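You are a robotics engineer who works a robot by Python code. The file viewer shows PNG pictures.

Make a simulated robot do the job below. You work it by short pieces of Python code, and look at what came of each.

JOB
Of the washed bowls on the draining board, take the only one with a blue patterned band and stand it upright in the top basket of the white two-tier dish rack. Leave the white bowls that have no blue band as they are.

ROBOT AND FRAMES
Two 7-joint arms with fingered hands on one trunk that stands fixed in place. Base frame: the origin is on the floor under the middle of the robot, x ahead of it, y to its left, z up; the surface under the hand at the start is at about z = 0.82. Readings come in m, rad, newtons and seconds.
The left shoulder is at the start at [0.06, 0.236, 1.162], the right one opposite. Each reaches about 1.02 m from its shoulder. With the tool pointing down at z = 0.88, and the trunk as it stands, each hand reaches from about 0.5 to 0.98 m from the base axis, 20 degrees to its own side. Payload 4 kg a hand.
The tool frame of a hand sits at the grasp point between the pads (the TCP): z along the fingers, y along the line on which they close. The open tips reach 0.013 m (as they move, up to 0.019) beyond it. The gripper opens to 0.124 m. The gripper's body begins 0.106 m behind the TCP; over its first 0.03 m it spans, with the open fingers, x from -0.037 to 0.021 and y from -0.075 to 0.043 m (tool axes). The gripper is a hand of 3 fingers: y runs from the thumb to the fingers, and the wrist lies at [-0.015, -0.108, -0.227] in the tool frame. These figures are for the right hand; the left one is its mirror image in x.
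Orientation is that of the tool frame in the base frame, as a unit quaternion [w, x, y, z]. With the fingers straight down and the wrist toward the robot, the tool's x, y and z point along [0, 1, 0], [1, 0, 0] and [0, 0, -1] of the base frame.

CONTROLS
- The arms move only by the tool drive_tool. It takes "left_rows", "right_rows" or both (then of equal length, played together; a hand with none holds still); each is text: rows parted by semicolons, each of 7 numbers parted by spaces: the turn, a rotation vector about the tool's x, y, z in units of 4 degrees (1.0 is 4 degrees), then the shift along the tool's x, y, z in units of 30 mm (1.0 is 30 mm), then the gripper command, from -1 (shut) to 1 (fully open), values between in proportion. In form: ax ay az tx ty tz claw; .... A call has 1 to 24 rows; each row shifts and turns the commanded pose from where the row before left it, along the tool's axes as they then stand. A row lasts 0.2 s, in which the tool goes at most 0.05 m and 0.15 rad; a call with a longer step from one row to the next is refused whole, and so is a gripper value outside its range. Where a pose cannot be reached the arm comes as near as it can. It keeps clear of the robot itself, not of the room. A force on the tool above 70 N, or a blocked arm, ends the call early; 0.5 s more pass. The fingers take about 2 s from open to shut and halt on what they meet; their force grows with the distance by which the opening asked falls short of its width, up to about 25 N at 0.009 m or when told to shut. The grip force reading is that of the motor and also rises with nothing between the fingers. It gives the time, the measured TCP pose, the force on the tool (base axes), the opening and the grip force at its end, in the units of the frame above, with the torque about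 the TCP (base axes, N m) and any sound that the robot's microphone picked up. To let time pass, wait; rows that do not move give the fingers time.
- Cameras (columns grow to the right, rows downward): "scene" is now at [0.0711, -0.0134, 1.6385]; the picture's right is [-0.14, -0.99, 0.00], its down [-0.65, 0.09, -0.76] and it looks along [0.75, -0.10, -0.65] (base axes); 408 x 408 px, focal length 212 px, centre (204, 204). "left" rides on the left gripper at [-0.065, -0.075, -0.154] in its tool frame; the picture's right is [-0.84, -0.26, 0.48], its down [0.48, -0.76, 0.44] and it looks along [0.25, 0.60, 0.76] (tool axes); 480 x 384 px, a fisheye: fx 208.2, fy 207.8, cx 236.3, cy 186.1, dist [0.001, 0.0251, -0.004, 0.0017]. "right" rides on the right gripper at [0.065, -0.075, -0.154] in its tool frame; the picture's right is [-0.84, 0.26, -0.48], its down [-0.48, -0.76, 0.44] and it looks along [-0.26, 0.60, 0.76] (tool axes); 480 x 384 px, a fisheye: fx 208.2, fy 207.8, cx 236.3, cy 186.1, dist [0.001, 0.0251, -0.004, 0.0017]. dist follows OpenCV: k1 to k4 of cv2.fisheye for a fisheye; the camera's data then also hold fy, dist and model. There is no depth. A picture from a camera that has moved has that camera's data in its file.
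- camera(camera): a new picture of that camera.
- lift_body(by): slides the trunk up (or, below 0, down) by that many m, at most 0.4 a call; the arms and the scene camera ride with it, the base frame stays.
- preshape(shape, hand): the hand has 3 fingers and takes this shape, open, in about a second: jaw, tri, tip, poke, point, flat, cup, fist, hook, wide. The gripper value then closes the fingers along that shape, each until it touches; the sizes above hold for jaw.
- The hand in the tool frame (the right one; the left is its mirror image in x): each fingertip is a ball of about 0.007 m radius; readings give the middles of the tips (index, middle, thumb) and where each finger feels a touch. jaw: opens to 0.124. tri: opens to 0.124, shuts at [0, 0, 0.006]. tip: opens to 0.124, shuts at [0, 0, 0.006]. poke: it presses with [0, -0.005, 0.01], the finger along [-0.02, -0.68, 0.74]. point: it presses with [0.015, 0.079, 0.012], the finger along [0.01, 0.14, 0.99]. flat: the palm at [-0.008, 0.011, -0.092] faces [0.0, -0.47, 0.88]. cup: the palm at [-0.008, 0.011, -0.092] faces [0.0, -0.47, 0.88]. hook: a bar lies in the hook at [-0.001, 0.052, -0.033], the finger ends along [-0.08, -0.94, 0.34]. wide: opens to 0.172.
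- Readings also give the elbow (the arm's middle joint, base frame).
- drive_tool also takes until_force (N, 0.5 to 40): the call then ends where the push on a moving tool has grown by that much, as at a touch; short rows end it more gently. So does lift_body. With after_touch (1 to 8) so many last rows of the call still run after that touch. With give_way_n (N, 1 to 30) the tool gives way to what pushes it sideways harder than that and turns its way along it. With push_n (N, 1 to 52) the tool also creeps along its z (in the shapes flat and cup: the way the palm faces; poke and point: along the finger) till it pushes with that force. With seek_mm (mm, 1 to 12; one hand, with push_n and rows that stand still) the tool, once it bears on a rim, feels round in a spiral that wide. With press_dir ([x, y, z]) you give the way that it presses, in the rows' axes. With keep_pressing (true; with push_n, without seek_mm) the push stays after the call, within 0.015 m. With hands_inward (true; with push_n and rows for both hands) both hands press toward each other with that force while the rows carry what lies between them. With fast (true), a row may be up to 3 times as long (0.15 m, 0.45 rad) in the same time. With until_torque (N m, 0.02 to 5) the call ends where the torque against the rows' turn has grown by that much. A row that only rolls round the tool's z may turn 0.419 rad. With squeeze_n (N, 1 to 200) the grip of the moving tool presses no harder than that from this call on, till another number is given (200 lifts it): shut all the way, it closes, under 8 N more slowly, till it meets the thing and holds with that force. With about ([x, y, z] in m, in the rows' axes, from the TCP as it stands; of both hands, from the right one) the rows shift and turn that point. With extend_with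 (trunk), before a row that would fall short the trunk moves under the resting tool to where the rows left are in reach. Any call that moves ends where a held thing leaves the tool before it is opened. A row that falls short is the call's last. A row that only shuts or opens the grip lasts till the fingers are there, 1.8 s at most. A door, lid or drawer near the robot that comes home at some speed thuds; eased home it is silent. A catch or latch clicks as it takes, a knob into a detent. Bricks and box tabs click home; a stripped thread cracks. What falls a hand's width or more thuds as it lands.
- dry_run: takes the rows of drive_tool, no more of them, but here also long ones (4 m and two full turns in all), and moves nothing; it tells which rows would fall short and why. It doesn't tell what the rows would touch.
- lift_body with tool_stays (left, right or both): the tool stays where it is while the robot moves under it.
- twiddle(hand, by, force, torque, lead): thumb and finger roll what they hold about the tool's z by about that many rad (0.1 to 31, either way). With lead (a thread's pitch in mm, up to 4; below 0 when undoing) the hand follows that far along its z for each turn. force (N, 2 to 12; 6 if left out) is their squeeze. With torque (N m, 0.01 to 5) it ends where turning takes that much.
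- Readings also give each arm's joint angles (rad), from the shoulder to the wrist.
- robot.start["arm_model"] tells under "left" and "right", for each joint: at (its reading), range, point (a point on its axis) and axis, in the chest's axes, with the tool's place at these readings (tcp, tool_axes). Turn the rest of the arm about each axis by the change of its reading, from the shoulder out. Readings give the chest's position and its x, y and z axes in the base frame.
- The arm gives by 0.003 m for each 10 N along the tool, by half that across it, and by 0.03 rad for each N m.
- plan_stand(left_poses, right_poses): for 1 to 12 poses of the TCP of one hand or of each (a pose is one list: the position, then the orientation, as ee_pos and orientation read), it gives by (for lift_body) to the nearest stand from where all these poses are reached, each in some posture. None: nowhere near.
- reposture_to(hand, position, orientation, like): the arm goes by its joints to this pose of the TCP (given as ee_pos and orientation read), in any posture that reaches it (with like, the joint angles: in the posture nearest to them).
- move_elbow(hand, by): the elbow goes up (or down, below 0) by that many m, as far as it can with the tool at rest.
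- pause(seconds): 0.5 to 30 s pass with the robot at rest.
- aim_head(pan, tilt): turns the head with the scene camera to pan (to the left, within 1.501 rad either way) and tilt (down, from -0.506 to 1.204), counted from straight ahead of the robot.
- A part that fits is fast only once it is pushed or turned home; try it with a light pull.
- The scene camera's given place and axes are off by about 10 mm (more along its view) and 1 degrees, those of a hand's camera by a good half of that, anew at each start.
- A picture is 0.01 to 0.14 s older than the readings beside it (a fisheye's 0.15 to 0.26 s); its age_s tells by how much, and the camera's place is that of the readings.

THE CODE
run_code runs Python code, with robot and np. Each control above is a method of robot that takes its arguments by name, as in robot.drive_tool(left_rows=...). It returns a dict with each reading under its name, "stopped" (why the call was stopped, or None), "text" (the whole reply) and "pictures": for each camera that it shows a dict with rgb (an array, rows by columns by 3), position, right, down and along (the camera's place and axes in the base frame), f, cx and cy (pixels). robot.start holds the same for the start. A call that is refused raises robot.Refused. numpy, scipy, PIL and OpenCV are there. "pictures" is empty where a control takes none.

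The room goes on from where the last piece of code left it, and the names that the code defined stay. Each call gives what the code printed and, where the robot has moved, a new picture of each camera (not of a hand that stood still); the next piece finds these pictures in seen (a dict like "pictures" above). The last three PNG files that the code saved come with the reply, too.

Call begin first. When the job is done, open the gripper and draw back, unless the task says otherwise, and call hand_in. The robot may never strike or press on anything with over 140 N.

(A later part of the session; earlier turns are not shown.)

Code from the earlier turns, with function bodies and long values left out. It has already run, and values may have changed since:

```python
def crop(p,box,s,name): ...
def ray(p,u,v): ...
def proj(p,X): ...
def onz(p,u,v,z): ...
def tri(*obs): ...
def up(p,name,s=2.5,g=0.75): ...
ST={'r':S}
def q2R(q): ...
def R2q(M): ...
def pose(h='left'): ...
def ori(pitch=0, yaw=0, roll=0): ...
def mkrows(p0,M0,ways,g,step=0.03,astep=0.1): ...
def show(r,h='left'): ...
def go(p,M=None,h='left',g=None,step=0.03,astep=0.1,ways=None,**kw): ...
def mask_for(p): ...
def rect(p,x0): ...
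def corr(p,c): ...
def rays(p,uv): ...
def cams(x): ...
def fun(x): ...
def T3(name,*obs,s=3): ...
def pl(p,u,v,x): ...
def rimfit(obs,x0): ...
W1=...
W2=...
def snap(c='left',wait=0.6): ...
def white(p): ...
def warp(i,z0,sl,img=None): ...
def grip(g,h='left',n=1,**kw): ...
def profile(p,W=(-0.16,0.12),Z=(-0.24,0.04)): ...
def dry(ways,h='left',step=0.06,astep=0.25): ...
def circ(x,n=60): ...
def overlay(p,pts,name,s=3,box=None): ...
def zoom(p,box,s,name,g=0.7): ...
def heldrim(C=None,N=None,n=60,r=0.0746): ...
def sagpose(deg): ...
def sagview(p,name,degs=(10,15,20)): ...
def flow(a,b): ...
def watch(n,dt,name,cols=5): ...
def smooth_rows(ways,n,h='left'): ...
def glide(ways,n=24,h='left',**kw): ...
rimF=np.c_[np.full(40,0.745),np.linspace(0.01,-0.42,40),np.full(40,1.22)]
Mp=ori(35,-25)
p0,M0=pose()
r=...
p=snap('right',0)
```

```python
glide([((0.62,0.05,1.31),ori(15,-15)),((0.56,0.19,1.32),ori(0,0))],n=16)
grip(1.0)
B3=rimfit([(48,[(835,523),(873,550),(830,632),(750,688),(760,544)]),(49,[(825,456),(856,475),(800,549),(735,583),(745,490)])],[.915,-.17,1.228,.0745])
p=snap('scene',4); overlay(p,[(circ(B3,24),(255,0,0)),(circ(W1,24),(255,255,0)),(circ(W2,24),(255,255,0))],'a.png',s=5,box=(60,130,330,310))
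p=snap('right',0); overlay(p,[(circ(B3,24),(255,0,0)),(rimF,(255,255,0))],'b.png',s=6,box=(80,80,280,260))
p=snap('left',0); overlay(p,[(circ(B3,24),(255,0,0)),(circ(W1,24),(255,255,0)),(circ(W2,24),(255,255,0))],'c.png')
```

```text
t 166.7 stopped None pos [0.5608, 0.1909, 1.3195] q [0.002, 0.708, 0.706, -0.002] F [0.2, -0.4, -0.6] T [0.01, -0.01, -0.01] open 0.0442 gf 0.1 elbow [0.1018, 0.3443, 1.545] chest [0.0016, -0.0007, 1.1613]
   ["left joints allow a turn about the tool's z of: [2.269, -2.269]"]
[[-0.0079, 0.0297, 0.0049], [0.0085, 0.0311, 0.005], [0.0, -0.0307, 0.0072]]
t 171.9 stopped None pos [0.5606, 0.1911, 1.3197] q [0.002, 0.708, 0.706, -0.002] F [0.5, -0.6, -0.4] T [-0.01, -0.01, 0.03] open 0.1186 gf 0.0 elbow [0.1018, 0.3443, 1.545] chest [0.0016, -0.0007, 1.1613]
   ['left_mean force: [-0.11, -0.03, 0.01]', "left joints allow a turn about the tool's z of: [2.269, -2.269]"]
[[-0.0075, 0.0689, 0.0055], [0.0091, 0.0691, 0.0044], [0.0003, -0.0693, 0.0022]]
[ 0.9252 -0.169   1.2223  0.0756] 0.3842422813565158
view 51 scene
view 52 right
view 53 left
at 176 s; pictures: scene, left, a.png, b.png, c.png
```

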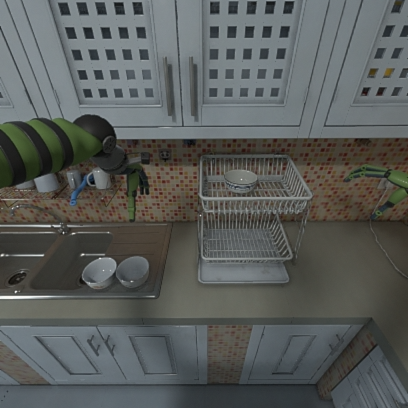

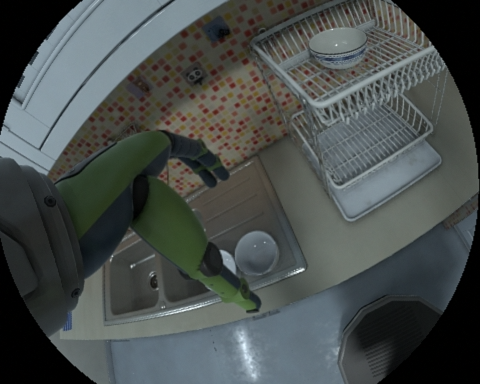

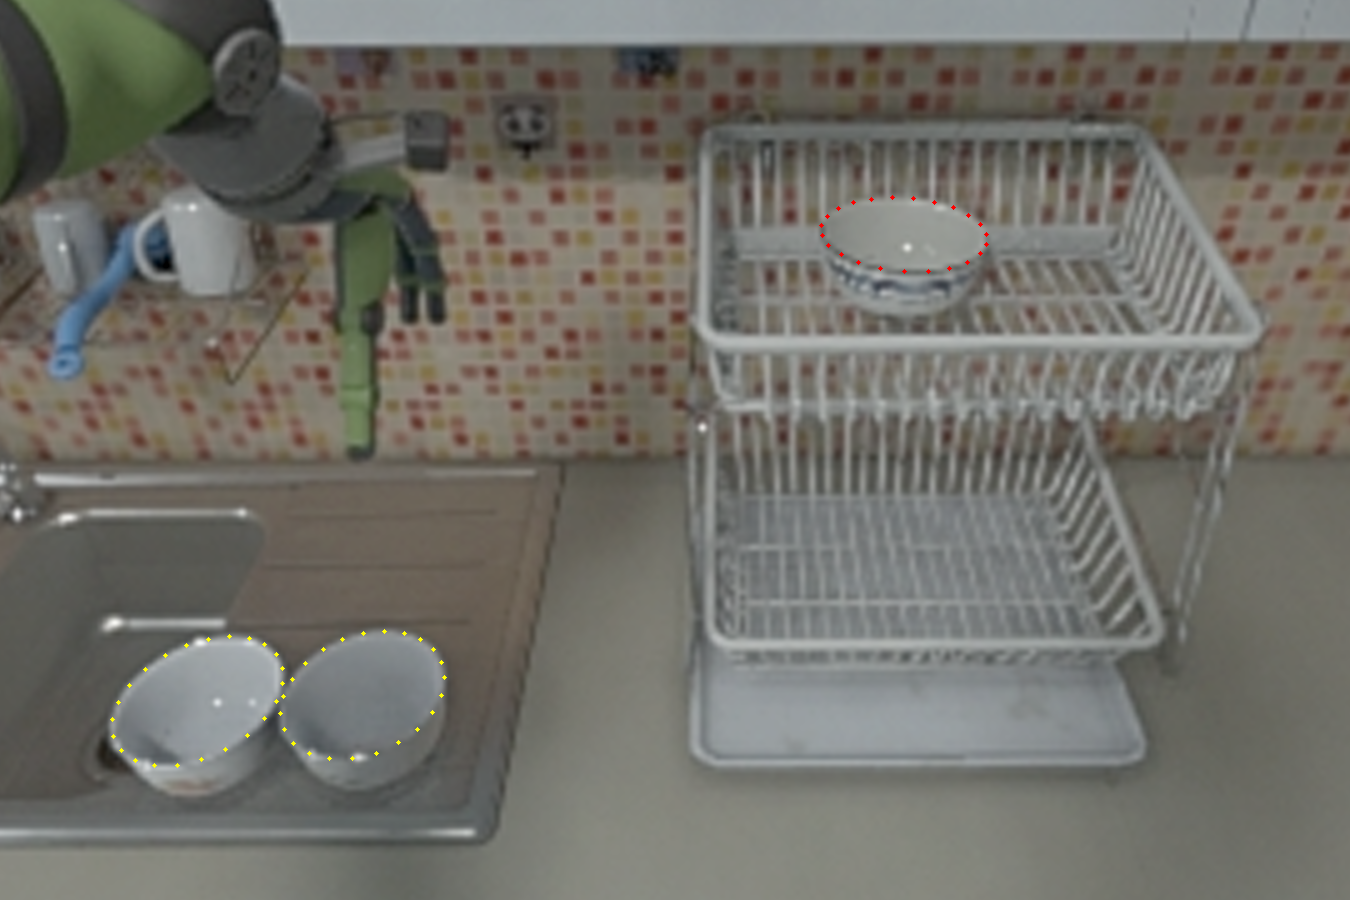

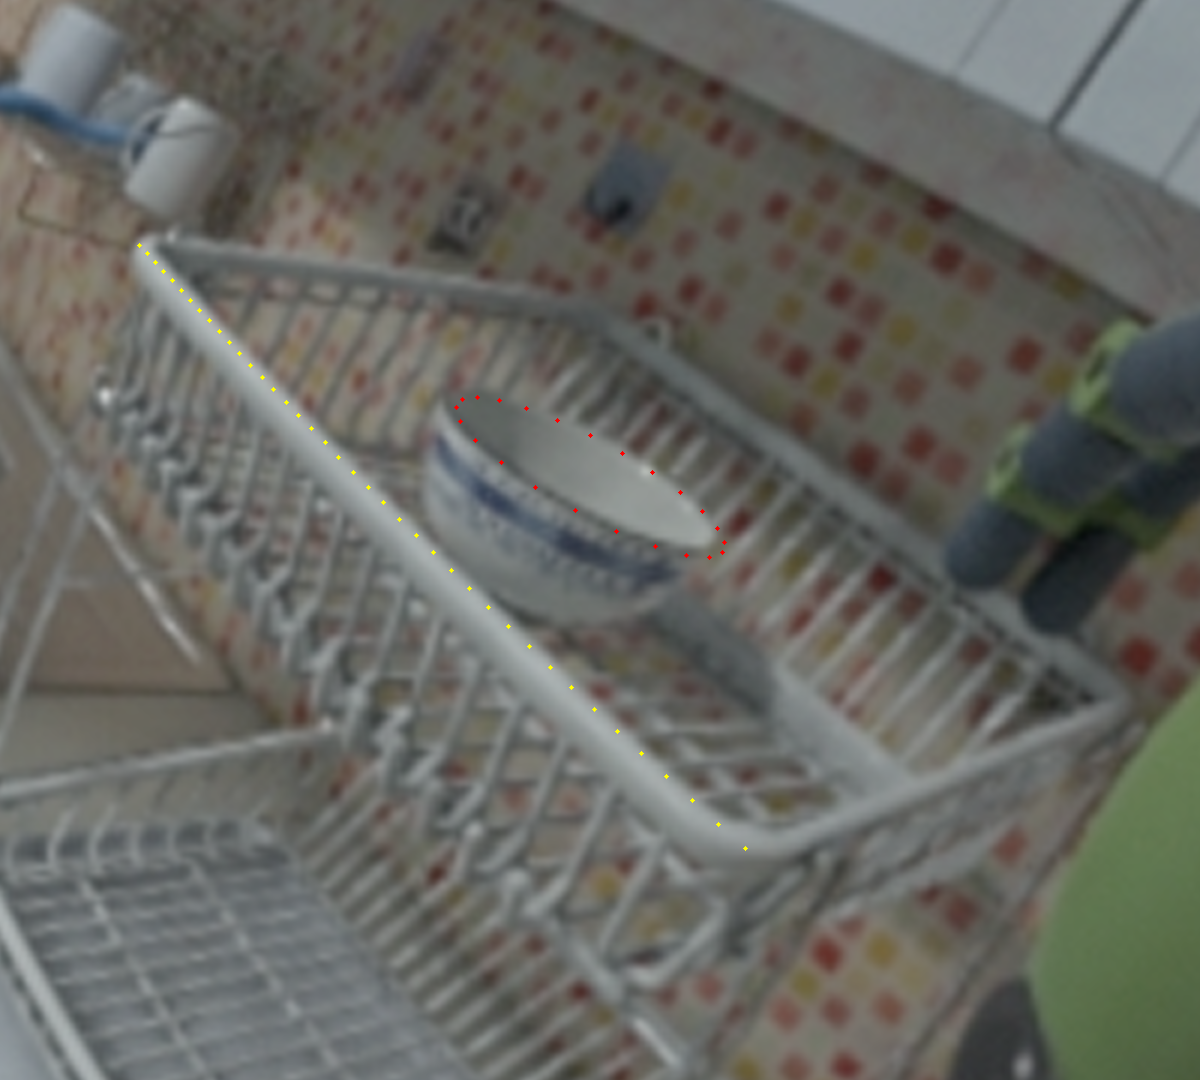

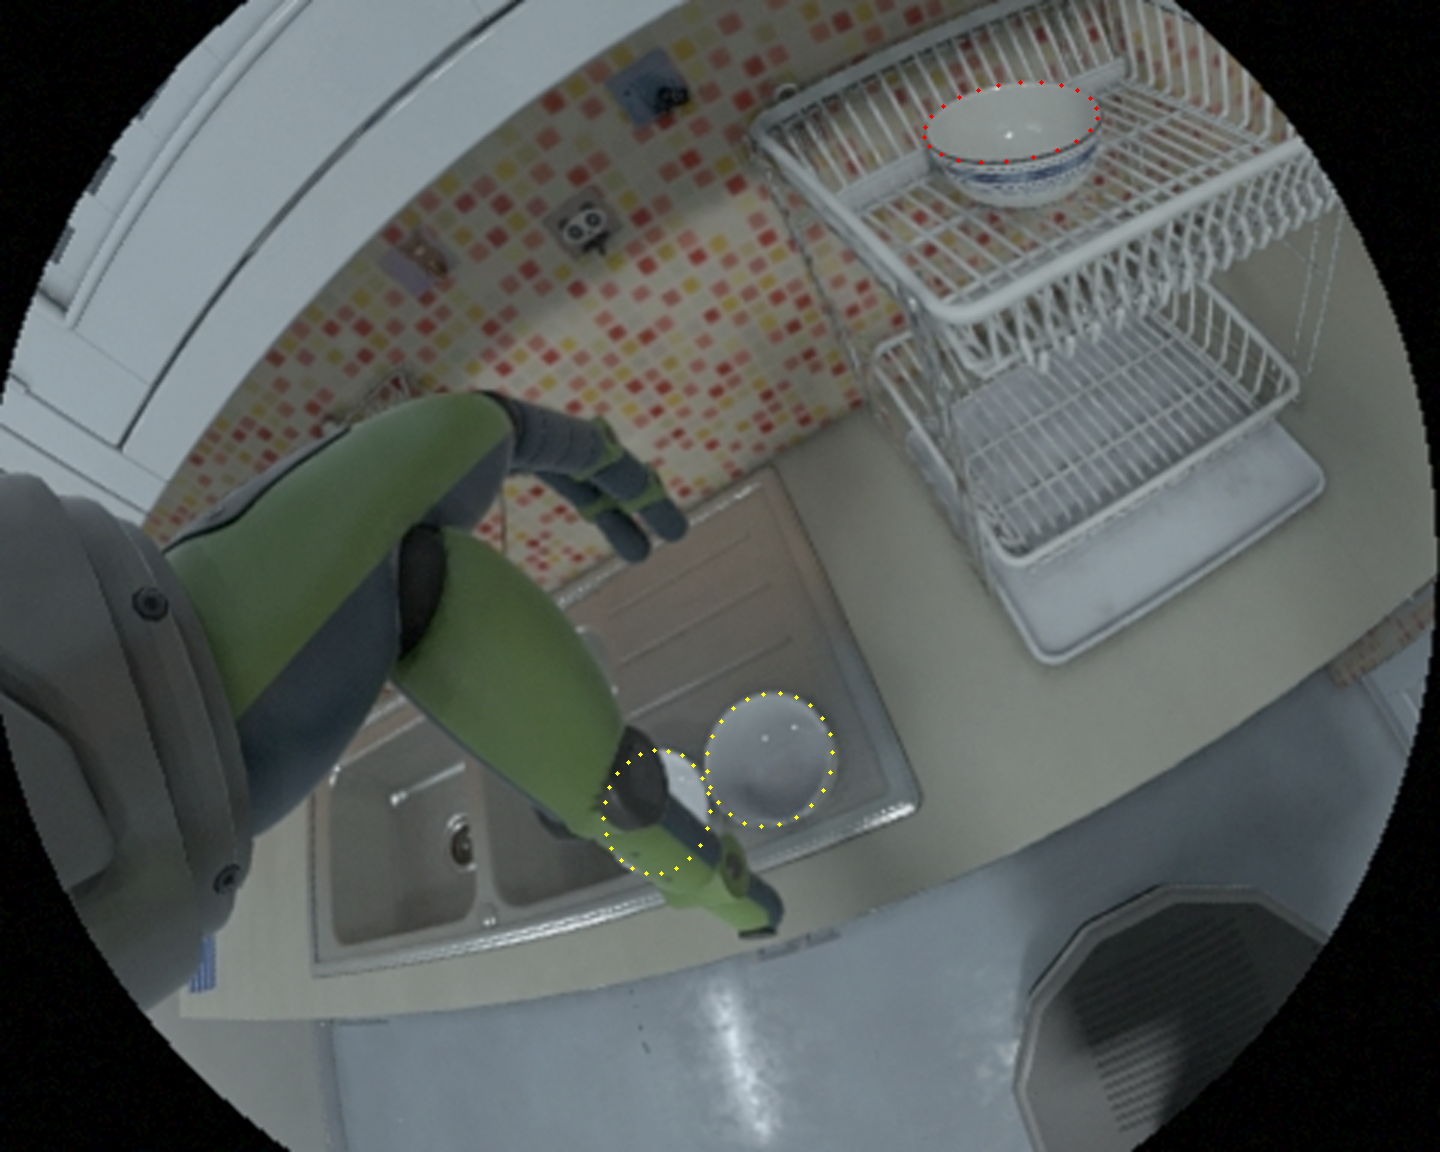

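Request:
hand_in()

```text
Handed in.
```

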